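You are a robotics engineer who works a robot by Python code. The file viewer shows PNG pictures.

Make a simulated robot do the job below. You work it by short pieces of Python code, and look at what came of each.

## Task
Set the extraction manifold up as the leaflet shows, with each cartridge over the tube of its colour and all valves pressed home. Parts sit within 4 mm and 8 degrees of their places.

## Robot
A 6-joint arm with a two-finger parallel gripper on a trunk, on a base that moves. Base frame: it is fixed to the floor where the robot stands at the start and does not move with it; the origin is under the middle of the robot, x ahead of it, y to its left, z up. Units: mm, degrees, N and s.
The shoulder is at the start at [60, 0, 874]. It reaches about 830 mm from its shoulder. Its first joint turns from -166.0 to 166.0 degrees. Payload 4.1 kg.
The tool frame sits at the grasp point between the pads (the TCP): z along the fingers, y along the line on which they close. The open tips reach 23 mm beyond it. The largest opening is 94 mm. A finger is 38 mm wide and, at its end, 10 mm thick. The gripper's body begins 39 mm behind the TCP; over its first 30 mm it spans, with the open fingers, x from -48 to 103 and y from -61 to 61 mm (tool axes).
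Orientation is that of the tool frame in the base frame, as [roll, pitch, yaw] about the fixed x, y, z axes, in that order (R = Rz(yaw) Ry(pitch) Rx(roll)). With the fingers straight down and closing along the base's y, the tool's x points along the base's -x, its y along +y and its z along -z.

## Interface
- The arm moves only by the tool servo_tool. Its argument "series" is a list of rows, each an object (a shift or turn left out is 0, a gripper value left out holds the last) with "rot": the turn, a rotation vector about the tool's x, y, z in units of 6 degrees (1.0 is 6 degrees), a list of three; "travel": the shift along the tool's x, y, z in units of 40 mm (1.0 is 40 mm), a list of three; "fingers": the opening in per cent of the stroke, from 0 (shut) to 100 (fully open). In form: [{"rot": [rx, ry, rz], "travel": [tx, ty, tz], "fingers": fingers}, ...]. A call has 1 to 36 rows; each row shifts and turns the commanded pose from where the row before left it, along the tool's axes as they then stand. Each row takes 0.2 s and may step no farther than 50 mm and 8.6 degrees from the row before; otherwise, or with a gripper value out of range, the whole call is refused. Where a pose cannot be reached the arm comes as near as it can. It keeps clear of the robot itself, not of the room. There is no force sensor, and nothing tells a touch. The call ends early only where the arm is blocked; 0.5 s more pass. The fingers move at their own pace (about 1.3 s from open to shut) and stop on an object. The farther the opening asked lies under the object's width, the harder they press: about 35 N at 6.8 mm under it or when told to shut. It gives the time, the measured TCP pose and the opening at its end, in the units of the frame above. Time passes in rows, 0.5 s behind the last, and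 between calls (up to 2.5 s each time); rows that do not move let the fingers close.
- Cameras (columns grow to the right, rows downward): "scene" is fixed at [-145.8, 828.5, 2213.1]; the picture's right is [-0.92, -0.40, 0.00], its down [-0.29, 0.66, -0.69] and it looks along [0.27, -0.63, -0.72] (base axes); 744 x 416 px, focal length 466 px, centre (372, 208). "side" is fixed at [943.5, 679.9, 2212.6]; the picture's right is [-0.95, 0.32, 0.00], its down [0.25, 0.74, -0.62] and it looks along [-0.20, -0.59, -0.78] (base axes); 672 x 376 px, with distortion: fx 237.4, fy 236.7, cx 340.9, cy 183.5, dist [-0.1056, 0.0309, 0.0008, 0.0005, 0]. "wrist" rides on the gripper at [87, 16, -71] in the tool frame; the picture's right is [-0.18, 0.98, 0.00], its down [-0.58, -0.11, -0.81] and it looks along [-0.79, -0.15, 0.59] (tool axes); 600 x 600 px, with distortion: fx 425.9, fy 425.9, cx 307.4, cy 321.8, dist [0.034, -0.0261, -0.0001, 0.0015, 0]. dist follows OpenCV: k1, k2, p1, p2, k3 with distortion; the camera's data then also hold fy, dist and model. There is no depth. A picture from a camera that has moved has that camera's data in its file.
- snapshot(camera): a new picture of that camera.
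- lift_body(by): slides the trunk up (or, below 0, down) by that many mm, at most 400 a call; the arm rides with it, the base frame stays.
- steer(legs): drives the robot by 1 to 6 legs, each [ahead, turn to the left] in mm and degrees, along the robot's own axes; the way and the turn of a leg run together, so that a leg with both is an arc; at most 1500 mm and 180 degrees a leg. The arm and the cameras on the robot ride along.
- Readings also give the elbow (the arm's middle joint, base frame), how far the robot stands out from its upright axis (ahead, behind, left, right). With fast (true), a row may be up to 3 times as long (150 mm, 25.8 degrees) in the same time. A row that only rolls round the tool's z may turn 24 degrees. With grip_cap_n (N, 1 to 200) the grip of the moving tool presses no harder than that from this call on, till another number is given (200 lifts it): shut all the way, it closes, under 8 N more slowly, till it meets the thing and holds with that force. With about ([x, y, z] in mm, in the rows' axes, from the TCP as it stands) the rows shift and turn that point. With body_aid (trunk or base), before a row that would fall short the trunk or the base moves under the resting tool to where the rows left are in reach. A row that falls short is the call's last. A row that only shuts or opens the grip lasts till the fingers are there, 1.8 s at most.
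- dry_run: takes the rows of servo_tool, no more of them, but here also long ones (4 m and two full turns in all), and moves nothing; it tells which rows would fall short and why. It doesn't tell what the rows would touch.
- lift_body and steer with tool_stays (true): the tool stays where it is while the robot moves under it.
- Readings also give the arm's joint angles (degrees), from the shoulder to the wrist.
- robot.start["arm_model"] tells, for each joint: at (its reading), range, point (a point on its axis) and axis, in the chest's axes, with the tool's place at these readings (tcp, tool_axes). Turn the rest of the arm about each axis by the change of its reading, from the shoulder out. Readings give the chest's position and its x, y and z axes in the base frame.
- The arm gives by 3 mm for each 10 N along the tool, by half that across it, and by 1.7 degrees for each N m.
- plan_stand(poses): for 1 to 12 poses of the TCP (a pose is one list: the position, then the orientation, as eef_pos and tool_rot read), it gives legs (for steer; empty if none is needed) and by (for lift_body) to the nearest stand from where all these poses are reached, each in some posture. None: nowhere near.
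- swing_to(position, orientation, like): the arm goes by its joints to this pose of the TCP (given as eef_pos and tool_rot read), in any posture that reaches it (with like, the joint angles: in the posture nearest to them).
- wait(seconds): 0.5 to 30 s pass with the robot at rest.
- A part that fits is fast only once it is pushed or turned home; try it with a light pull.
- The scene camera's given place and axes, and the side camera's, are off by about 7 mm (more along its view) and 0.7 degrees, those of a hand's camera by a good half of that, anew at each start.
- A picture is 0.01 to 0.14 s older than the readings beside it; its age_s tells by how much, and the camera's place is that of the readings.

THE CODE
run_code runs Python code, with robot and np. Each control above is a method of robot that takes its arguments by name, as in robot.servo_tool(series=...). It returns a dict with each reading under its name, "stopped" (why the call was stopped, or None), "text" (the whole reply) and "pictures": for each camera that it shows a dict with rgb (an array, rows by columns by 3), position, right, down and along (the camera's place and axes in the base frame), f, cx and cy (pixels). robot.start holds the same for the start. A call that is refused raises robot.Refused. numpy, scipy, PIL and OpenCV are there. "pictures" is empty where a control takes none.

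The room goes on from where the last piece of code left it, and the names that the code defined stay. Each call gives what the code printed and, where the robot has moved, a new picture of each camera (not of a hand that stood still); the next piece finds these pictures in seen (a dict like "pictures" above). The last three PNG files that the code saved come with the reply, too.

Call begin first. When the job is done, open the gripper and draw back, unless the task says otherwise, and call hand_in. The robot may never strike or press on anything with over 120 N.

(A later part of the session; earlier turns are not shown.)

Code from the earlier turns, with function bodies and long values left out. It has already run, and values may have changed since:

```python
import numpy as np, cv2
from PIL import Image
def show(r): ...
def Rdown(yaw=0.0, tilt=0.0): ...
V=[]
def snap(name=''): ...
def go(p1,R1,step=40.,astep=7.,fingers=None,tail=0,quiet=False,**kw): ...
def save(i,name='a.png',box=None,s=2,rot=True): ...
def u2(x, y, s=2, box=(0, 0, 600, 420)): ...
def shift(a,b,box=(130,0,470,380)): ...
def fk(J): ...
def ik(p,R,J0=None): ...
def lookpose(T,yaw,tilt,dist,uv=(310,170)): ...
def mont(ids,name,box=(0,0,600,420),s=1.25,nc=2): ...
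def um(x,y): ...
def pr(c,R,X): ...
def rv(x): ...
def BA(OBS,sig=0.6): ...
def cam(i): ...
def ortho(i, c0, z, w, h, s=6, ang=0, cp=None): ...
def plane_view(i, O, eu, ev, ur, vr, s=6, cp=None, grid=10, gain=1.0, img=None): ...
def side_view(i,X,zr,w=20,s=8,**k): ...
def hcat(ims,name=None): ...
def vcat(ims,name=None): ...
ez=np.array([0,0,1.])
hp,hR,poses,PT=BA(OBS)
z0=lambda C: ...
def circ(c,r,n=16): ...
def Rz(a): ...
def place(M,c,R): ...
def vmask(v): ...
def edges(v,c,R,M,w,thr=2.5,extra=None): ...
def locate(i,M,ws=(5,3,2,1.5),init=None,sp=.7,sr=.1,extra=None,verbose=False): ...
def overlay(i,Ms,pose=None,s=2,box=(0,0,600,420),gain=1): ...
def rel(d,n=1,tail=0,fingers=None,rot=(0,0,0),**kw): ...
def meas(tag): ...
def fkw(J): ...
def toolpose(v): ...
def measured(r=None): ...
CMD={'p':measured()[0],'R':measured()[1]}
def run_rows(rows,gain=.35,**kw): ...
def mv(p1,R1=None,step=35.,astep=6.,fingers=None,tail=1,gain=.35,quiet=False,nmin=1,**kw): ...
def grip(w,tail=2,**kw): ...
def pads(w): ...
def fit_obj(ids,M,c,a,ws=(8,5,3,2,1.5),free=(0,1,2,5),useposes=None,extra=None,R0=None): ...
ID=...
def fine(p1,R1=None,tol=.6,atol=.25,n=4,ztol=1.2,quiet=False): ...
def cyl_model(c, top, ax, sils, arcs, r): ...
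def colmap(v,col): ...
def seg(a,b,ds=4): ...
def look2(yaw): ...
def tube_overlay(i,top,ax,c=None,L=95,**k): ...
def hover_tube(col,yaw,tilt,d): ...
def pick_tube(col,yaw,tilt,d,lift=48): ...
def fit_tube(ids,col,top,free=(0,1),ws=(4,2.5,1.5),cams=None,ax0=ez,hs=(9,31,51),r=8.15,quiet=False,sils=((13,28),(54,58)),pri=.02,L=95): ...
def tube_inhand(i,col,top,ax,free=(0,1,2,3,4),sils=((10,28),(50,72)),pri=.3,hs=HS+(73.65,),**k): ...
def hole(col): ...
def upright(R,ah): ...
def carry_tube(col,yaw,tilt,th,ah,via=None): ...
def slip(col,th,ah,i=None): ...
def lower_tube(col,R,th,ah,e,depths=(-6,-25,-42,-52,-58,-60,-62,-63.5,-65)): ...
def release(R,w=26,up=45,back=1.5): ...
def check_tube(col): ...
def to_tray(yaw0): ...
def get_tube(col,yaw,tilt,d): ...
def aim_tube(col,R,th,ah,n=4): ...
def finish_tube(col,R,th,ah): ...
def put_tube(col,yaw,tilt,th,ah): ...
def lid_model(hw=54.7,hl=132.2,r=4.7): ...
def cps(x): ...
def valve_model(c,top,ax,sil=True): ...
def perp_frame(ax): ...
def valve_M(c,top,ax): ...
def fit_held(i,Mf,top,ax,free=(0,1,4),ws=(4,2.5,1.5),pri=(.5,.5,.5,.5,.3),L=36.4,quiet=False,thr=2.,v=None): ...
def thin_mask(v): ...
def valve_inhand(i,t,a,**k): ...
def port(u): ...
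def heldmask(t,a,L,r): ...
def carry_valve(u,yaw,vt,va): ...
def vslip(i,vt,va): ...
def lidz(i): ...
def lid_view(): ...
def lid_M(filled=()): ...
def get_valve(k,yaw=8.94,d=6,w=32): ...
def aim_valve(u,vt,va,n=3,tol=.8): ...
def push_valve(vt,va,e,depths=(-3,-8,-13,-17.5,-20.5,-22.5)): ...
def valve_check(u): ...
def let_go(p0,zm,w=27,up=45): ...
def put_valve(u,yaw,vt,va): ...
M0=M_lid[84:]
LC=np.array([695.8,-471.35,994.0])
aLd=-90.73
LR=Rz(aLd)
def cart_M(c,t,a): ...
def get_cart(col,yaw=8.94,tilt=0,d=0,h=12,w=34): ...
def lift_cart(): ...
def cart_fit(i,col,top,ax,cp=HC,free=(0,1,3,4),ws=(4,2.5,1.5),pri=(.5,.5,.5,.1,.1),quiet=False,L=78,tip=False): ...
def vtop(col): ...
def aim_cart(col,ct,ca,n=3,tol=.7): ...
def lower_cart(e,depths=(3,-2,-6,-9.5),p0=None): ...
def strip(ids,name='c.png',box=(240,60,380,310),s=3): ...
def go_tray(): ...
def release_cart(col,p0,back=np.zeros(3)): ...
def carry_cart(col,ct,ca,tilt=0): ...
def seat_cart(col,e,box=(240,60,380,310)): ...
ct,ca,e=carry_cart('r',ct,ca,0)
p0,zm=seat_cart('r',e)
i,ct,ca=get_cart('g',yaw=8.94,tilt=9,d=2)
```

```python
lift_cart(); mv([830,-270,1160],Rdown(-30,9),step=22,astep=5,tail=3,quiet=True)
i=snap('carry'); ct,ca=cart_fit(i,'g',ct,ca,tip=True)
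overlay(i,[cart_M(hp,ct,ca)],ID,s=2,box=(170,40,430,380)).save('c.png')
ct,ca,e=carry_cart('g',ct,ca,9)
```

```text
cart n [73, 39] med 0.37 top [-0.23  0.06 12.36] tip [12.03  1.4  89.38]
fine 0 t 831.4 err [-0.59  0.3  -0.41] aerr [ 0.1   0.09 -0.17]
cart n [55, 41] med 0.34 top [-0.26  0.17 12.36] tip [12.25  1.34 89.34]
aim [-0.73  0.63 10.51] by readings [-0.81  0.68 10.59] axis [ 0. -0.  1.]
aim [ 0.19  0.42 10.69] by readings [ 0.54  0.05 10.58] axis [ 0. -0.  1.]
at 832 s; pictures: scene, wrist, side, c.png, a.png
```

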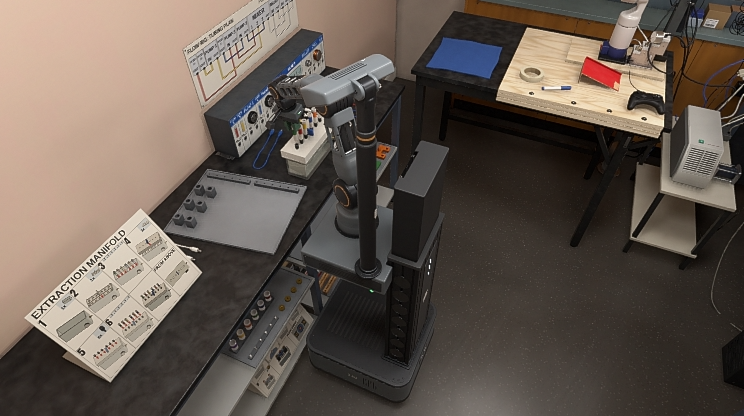

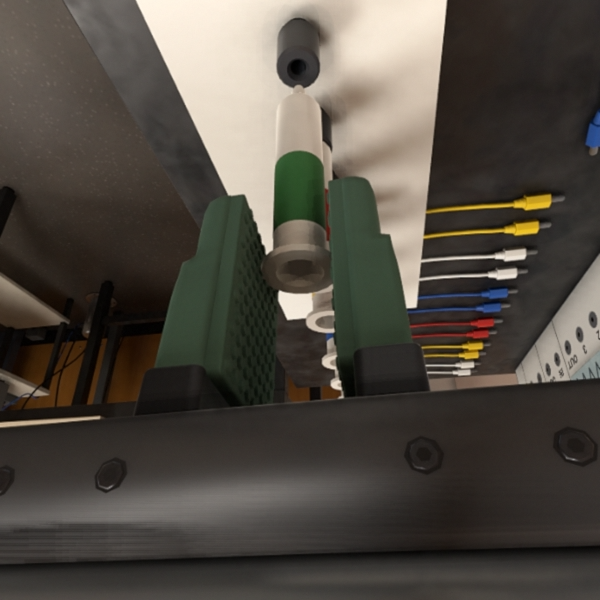

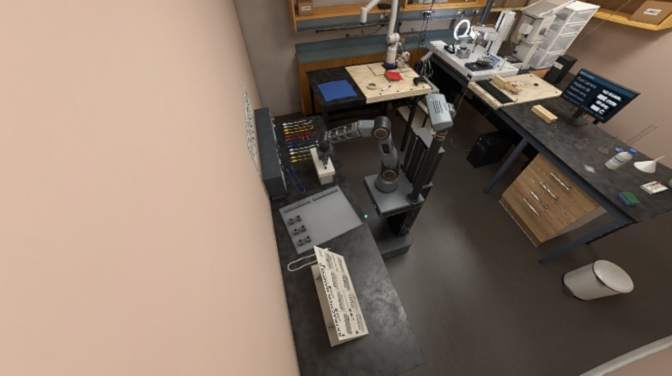

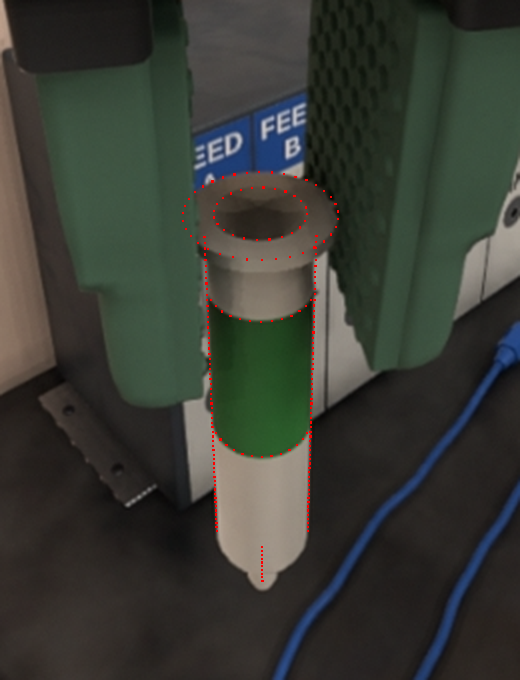

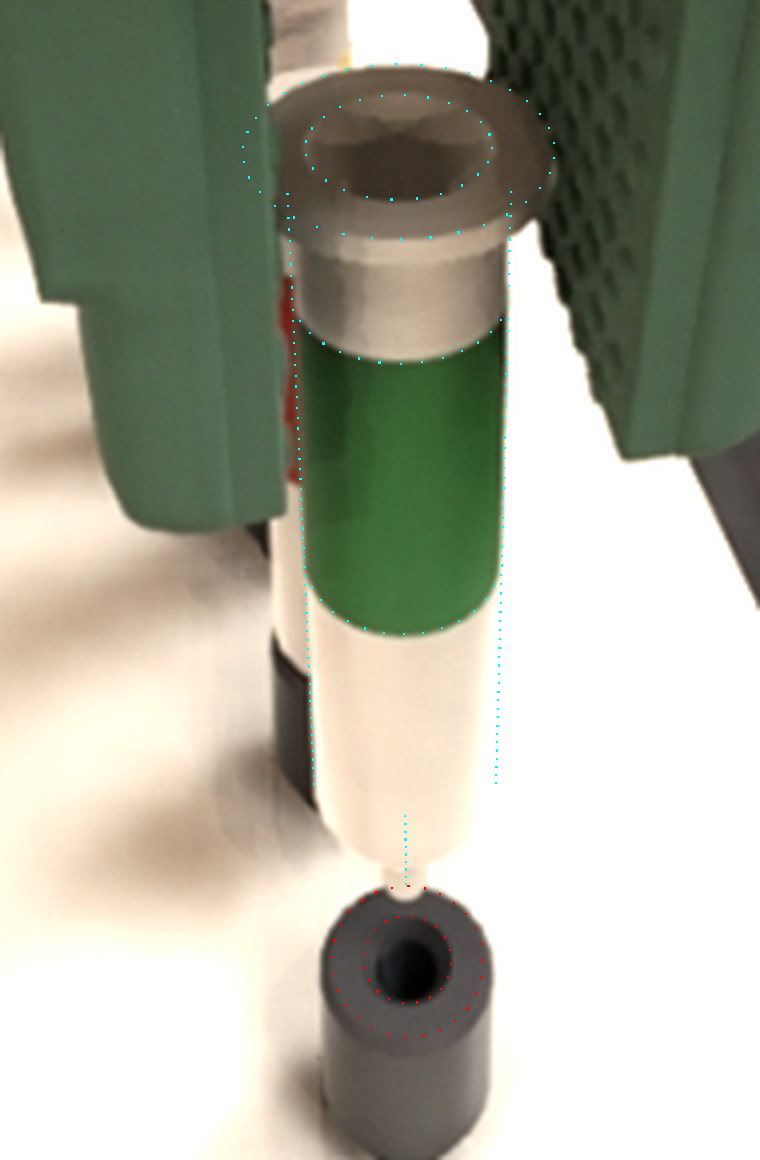

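```python
p0,zm=seat_cart('g',e,box=(230,35,370,305))
```

```text
cmd 3 meas [0.32 0.63 2.5 ] stop None grip 19.5
cmd -2 meas [-0.03  0.05 -2.72] stop None grip 19.5
cmd -7 meas [-0.25 -0.4  -7.77] stop None grip 19.5
cmd -11 meas [ -0.05  -0.23 -11.51] stop None grip 19.5
cmd -14 meas [  0.46  -0.2  -11.57] stop None grip 19.5
[  0.29  -0.07 -11.95]
cart n [56, 41] med 0.32 top [-0.28  0.16 12.36] tip [12.42  1.39 89.31]
cart n [56, 42] med 0.31 top [-0.27  0.17 12.36] tip [12.37  1.38 89.32]
cart n [55, 40] med 0.34 top [-0.28  0.11 12.36] tip [12.44  1.4  89.31]
at 837 s; pictures: scene, wrist, side, c.png
```

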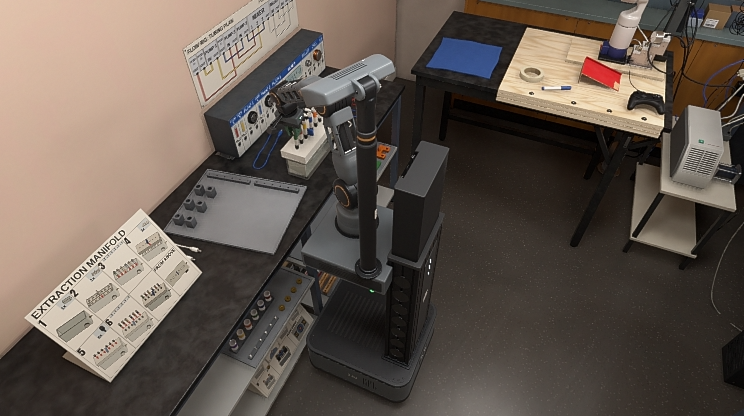

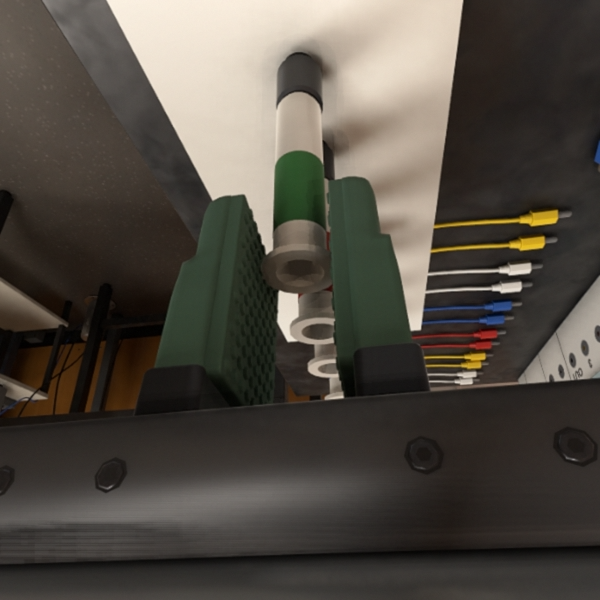

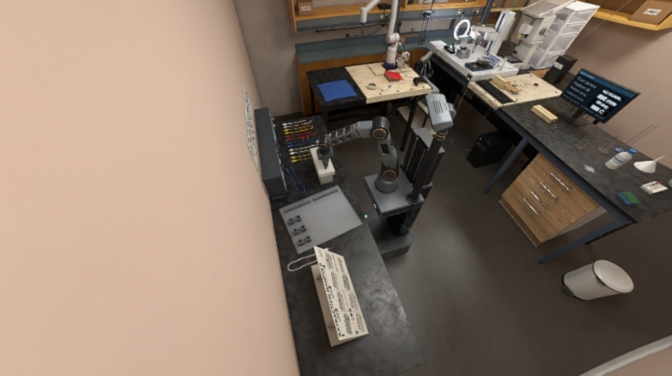

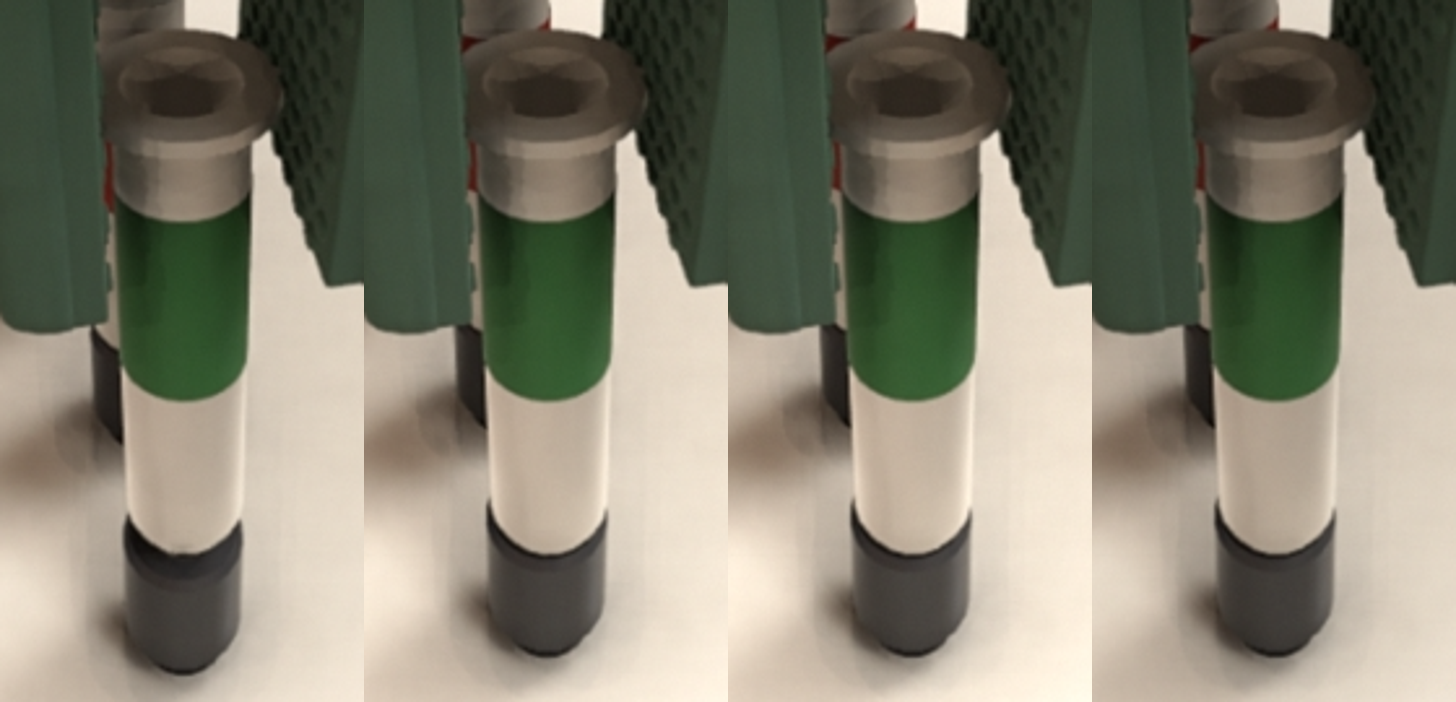

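```python
release_cart('g',p0)
for dy,tilt,dist,uv,dz in [(0,18,280,(310,160),50),(55,25,230,(310,140),50),(-55,25,230,(310,140),50),(0,35,300,(310,140),20)]:
    p,R=lookpose(LC+[0,dy,dz],0,tilt,dist,uv); print(dy,tilt,p,ik(p,R))
```

```text
[  0.38   0.05 -11.47]
grip 31.6 t 839.5 e [ 0.35  0.32 -0.01]
[  0.35   0.32 -13.51]
[-0.68 -0.56  0.52]
0 18 [ 586.14 -461.52 1180.33] (array([ 56.9,  -0.9,   0. , 110.1,  17.2,  62.2, -64.9]), 0.0)
55 25 [ 617.32 -412.64 1146.96] (array([ 50.7,  -4.7,   0. , 121.4,  25.6,  50.2, -66.1]), 0.0)
-55 25 [ 617.32 -522.64 1146.96] (array([ 60.1,  11.4,   0. , 102.6,  26.4,  56.3, -74.1]), 0.0)
0 35 [ 537.31 -461.51 1130.96] (array([ 71.6,  -3.5,   0. , 125.9,  42.4,  54.3, -97.2]), 0.0)
at 841 s; pictures: scene, wrist, side, c.png, b.png
```

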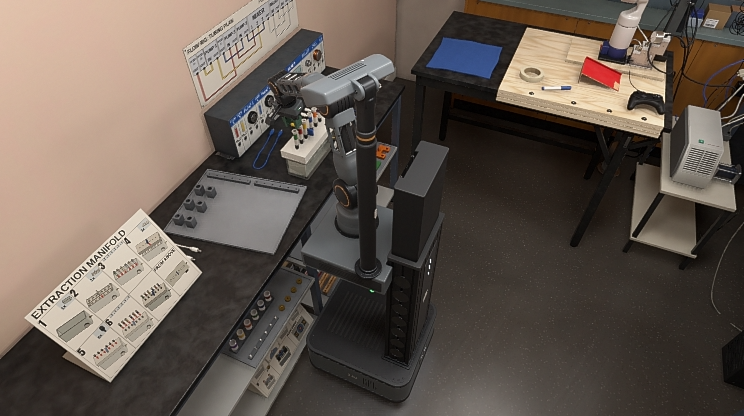

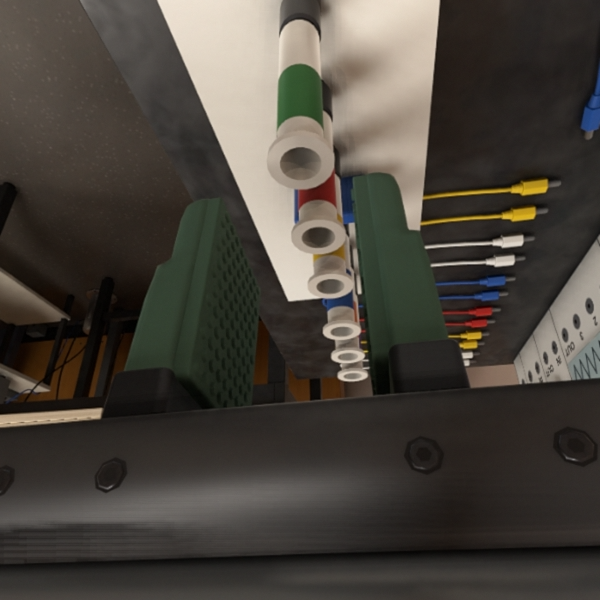

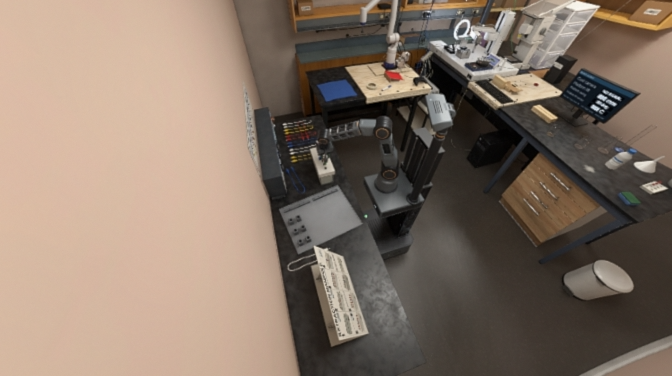

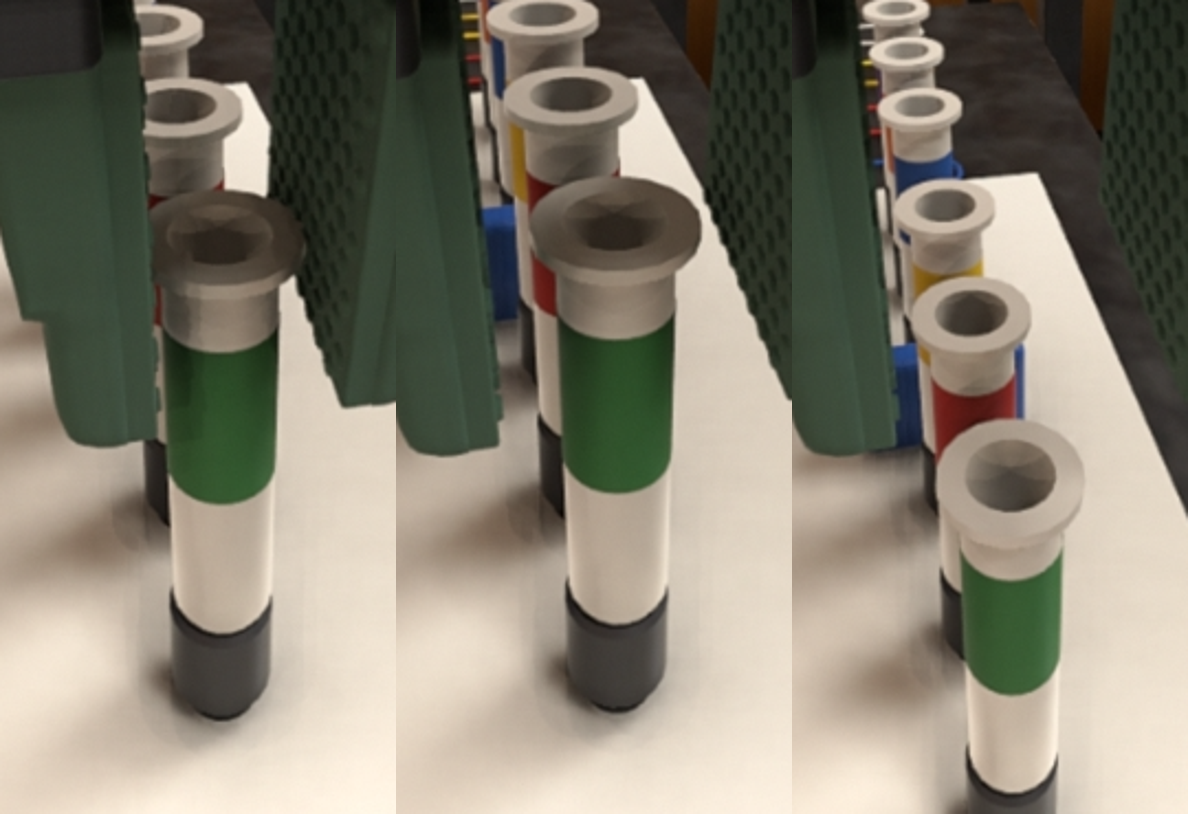

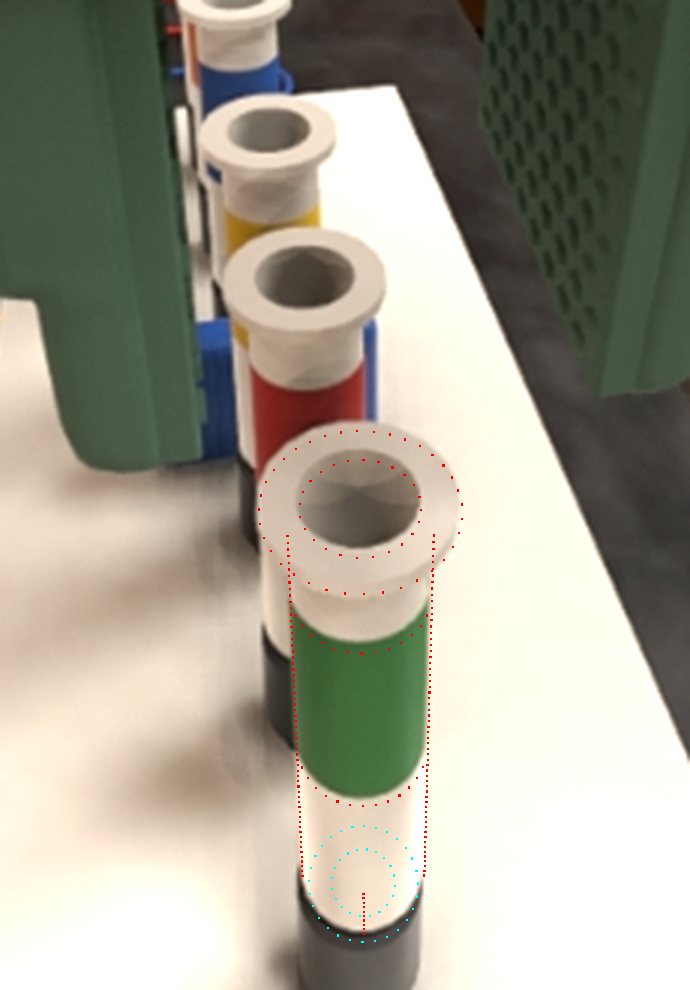

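```python
mv(np.r_[CMD['p'][:2],1185],step=15,tail=0,quiet=True,gain=0)
p,R=lookpose(LC+[0,0,50],0,22,280,(310,170)); print(p,ik(p,R))
mv([630,-420,1190],Rdown(-35,15),fingers=100,step=25,astep=6,tail=0,quiet=True,gain=0)
mv(p,R,step=25,astep=6,tail=3); iF=snap('final front')
save(iF,'a.png',box=(60,0,560,330),s=3)
```

```text
[ 573.7  -460.64 1167.61] (array([ 60.2,  -2.4,   0. , 114.7,  22.6,  58.8, -71.6]), 0.0)
t 846.7 at [ 574.31 -460.82 1167.86] err [ 0.61 -0.18  0.25] aerr [-0.07 -0.44  0.23] grip 93.8 trunk 47.0
at 847 s; pictures: scene, wrist, side, a.png
```

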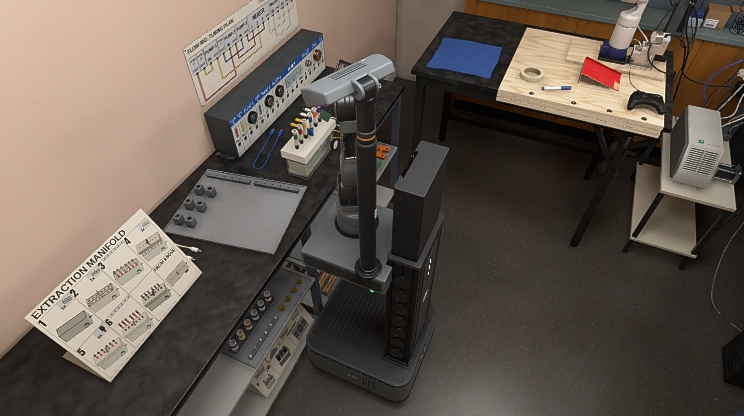

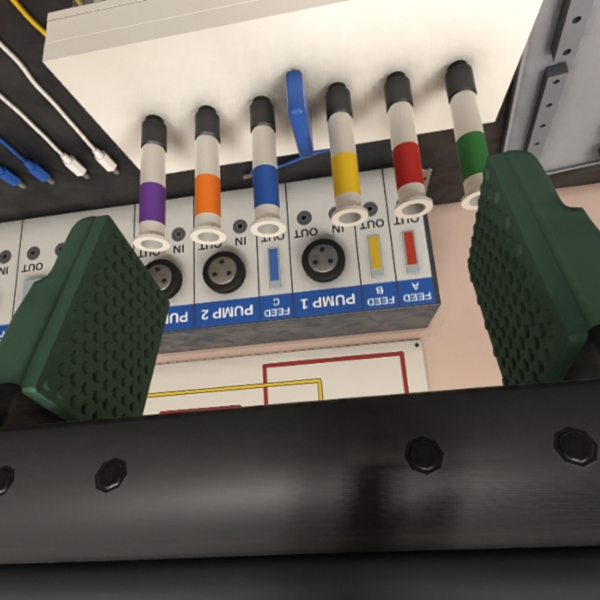

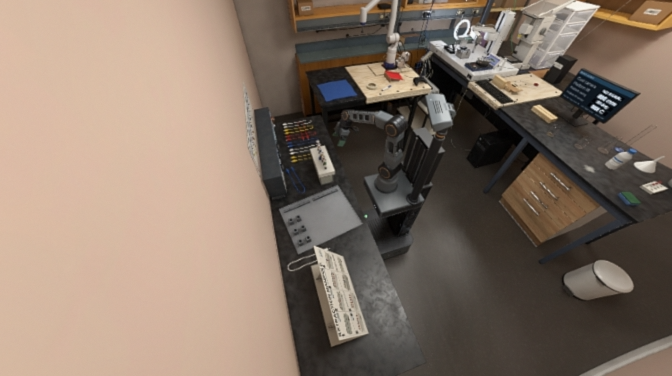

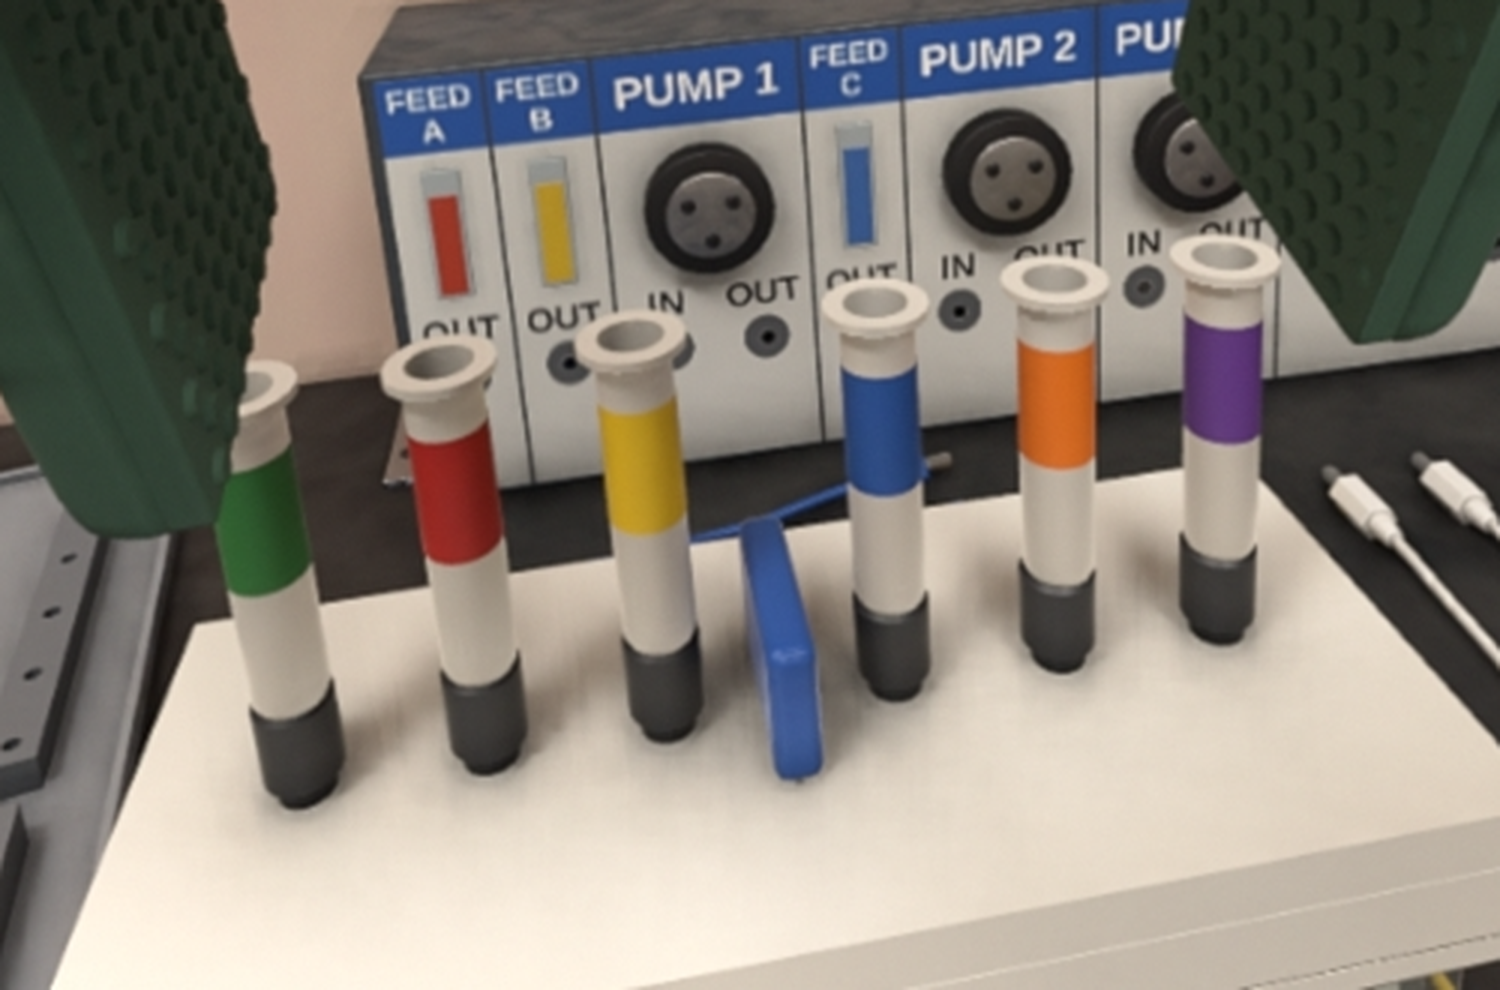

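```python
p,R=lookpose(LC+[0,0,-15],0,22,300,(310,165)); print(p,ik(p,R))
mv(p,R,step=20,astep=6,tail=3); iG=snap('final low')
save(iG,'a.png',box=(40,0,580,380),s=3)
```

```text
[ 558.96 -459.17 1116.38] (array([ 62.3,  -0.5,   0. , 121.8,  25.4,  51.3, -78.1]), 0.0)
t 848.0 at [ 559.43 -458.8  1114.28] err [ 0.47  0.37 -2.1 ] aerr [-0.14  0.1   0.15] grip 93.8 trunk 47.0
at 848 s; pictures: scene, wrist, side, a.png
```

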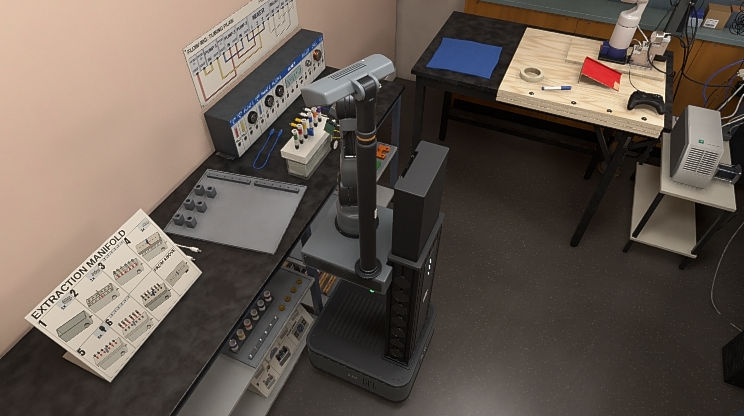

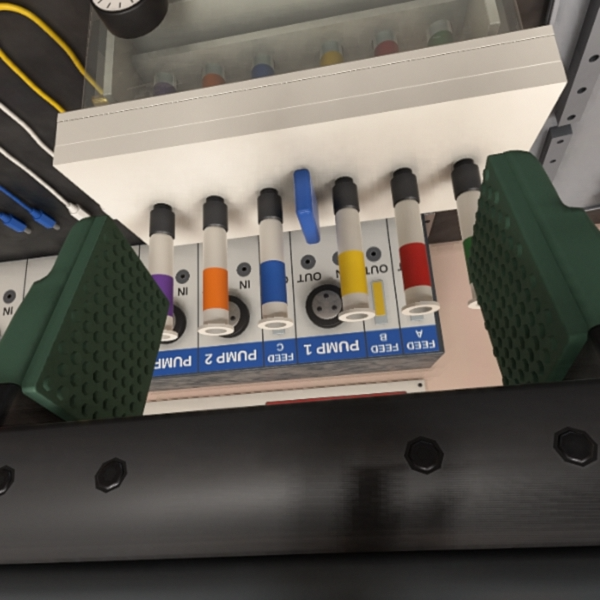

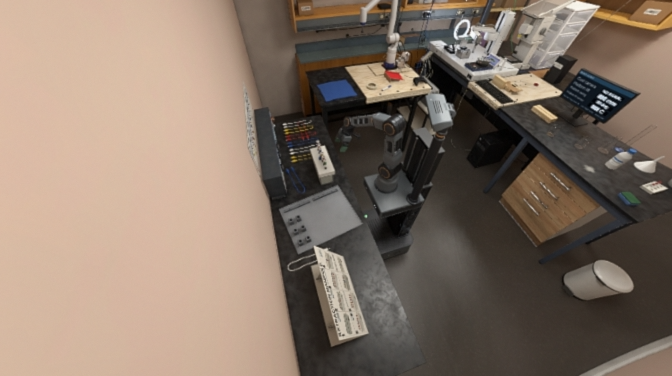

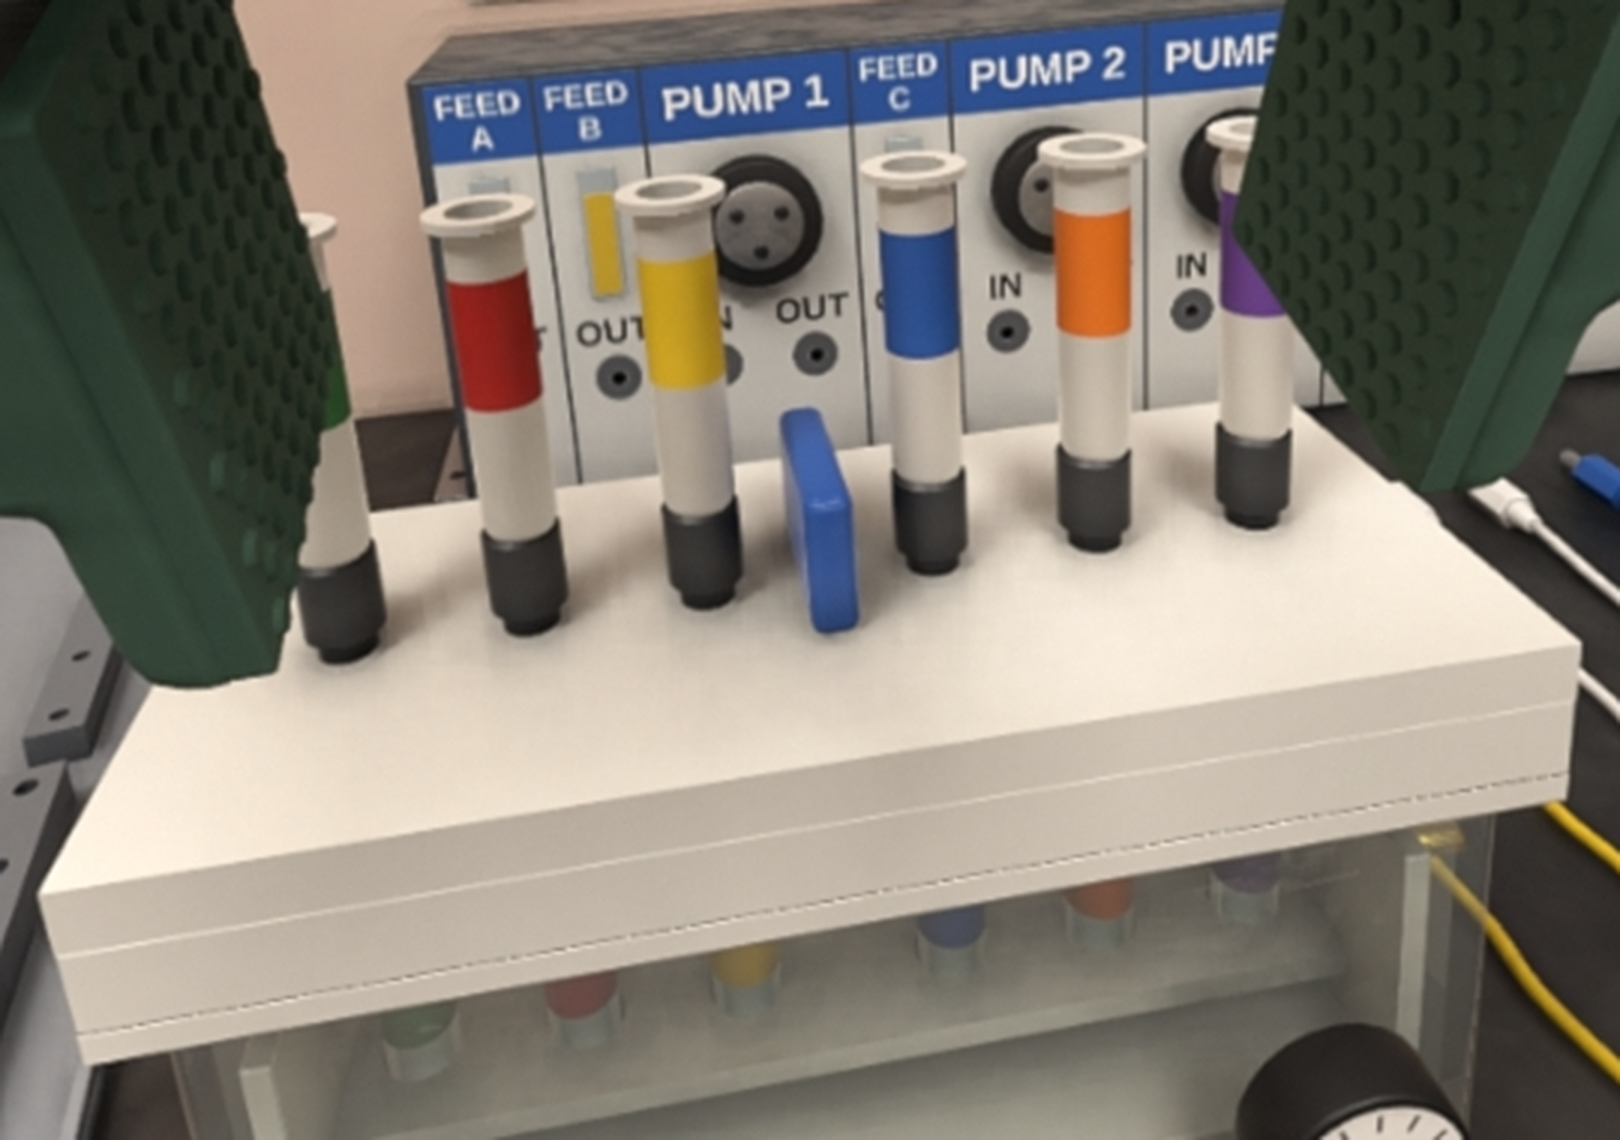

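```python
print([(k,v.get('name')) for k,v in enumerate(V)][:40])
for i in (iF,iG):
    c,a=fit_obj([i],M0,LC,aLd,free=(0,1,5),ws=(5,3,2))
Ms=[]
for col in 'grybop':
    Ms.append(cart_M(cam(iF)[0],vtop(col)+[0,0,66.5],ez))
overlay(iF,Ms+[place(M0,LC,LR)],s=3,box=(30,0,580,300)).save('a.png')
a=Image.fromarray(robot.start['pictures']['scene']['rgb']).crop((20,0,440,416)).resize((840,832),Image.BICUBIC)
b=Image.fromarray(seen['scene']['rgb']).crop((20,0,440,416)).resize((840,832),Image.BICUBIC)
o=Image.new('RGB',(1680,832)); o.paste(a,(0,0)); o.paste(b,(840,0)); o.save('b.png')
```

```text
[(0, 'start'), (1, 'up'), (2, 'leaf'), (3, 'leaf2'), (4, 's1'), (5, 's2'), (6, 's3'), (7, 'b1'), (8, 'b2'), (9, 'b3'), (10, '([740, -90, 900], 0, -10, 300)'), (11, '([740, -90, 900], 50, -10, 280)'), (12, '([740, -90, 900], 100, -10, 300)'), (13, '([740, -90, 900], -45, -10, 280)'), (14, '([740, -90, 900], -85, -10, 300)'), (15, '([760, -160, 910], -85, 5, 260)'), (16, '([900, -120, 910], -40, 0, 270)'), (17, '([960, -40, 920], 10, 0, 250)'), (18, '([940, -140, 920], 50, 0, 250)'), (19, '([940, -230, 920], 95, 0, 230)'), (20, '([740, -260, 890], 95, 0, 260)'), (21, '([740, -260, 890], 10, -10, 260)'), (22, '(array([ 705., -375.,  920.]), 0, -15, 300)'), (23, '(array([ 705., -475.,  920.]), 0, -15, 320)'), (24, '(array([ 705., -555.,  920.]), -10, -15, 300)'), (25, '(array([ 705., -475.,  920.]), -60, -15, 320)'), (26, '(array([ 705., -475.,  920.]), -100, -15, 320)'), (27, '(array([ 705., -475.,  920.]), 60, -10, 320)'), (28, '(array([ 705., -415.,  920.]), 100, 0, 330)'), (29, '([800, -130, 915], 75, 35, 330, (310, 90))'), (30, '([820, -150, 915], -70, 35, 300, (310, 90))'), (31, '0'), (32, '(0, 0, 0)'), (33, '(1, 0, 0)'), (34, '(1, 0, 0)'), (35, '(0, 1, 0)'), (36, '(0, -1, 0)'), (37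, '(0.4, 0, 0)'), (38, '(0, 0, -10)'), (39, '(0, 0, 0)')]
fit n 140 med 0.15 c [ 695.99 -471.85  994.  ] rot [  0.     0.   -90.61]
fit n 144 med 0.2 c [ 694.68 -471.73  994.  ] rot [  0.     0.   -90.73]
at 848 s; pictures: a.png, b.png
```

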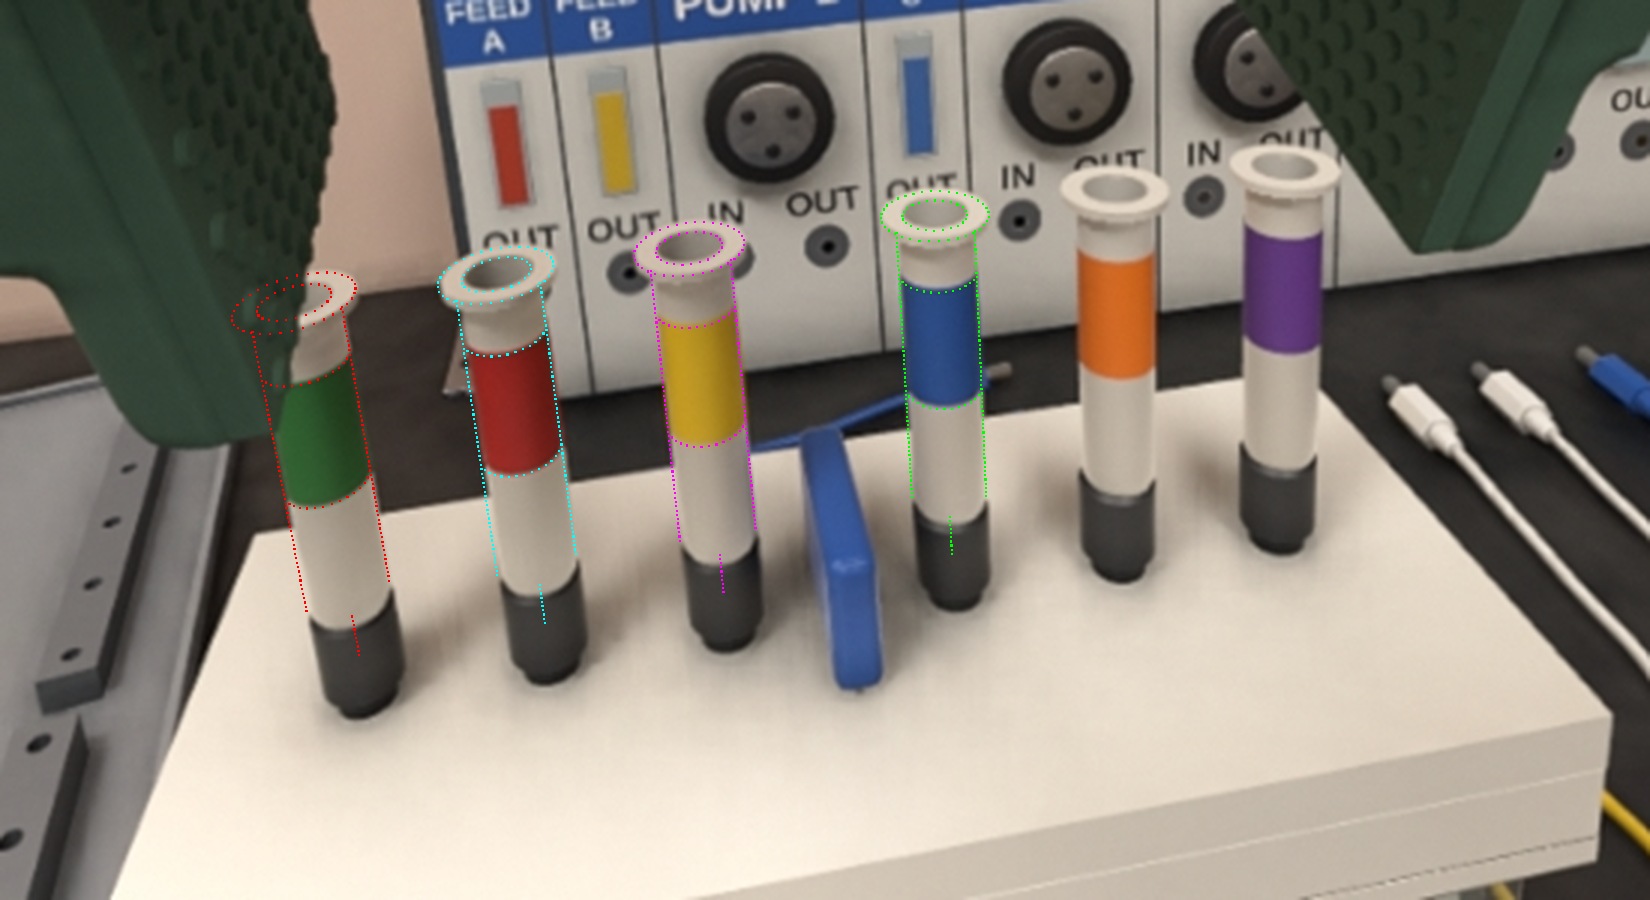

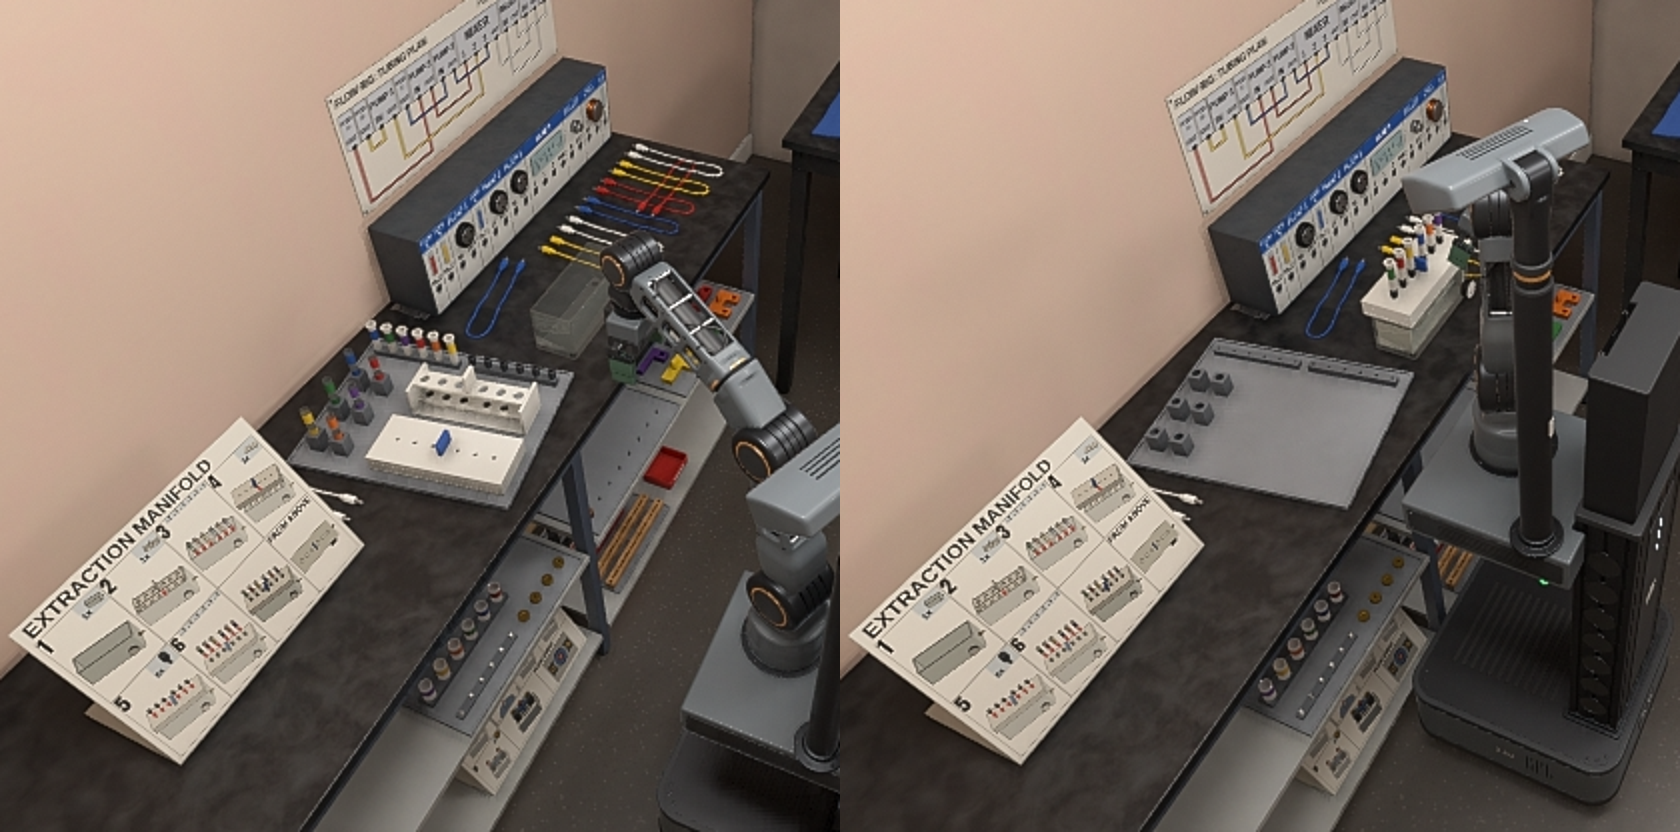

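```python
eu=LR@np.array([1.,0,0])
a=plane_view(iF,LC,eu,[0,0,1],(-120,120),(-5,100),s=6.5)
b=plane_view(iG,LC,eu,[0,0,1],(-120,120),(-5,40),s=6.5)
o=Image.new('RGB',(a.width,a.height+b.height)); o.paste(a,(0,0)); o.paste(b,(0,a.height)); o.save('a.png')
ims=[Image.fromarray(V[k]['rgb']).rotate(180).crop((0,180,600,600)).resize((900,630),Image.BICUBIC) for k in (3,4,5,6)]
o=Image.new('RGB',(1800,1260))
for n,m in enumerate(ims): o.paste(m,((n%2)*900,(n//2)*630))
o.save('b.png')
```

```text
at 848 s; pictures: a.png, b.png
```

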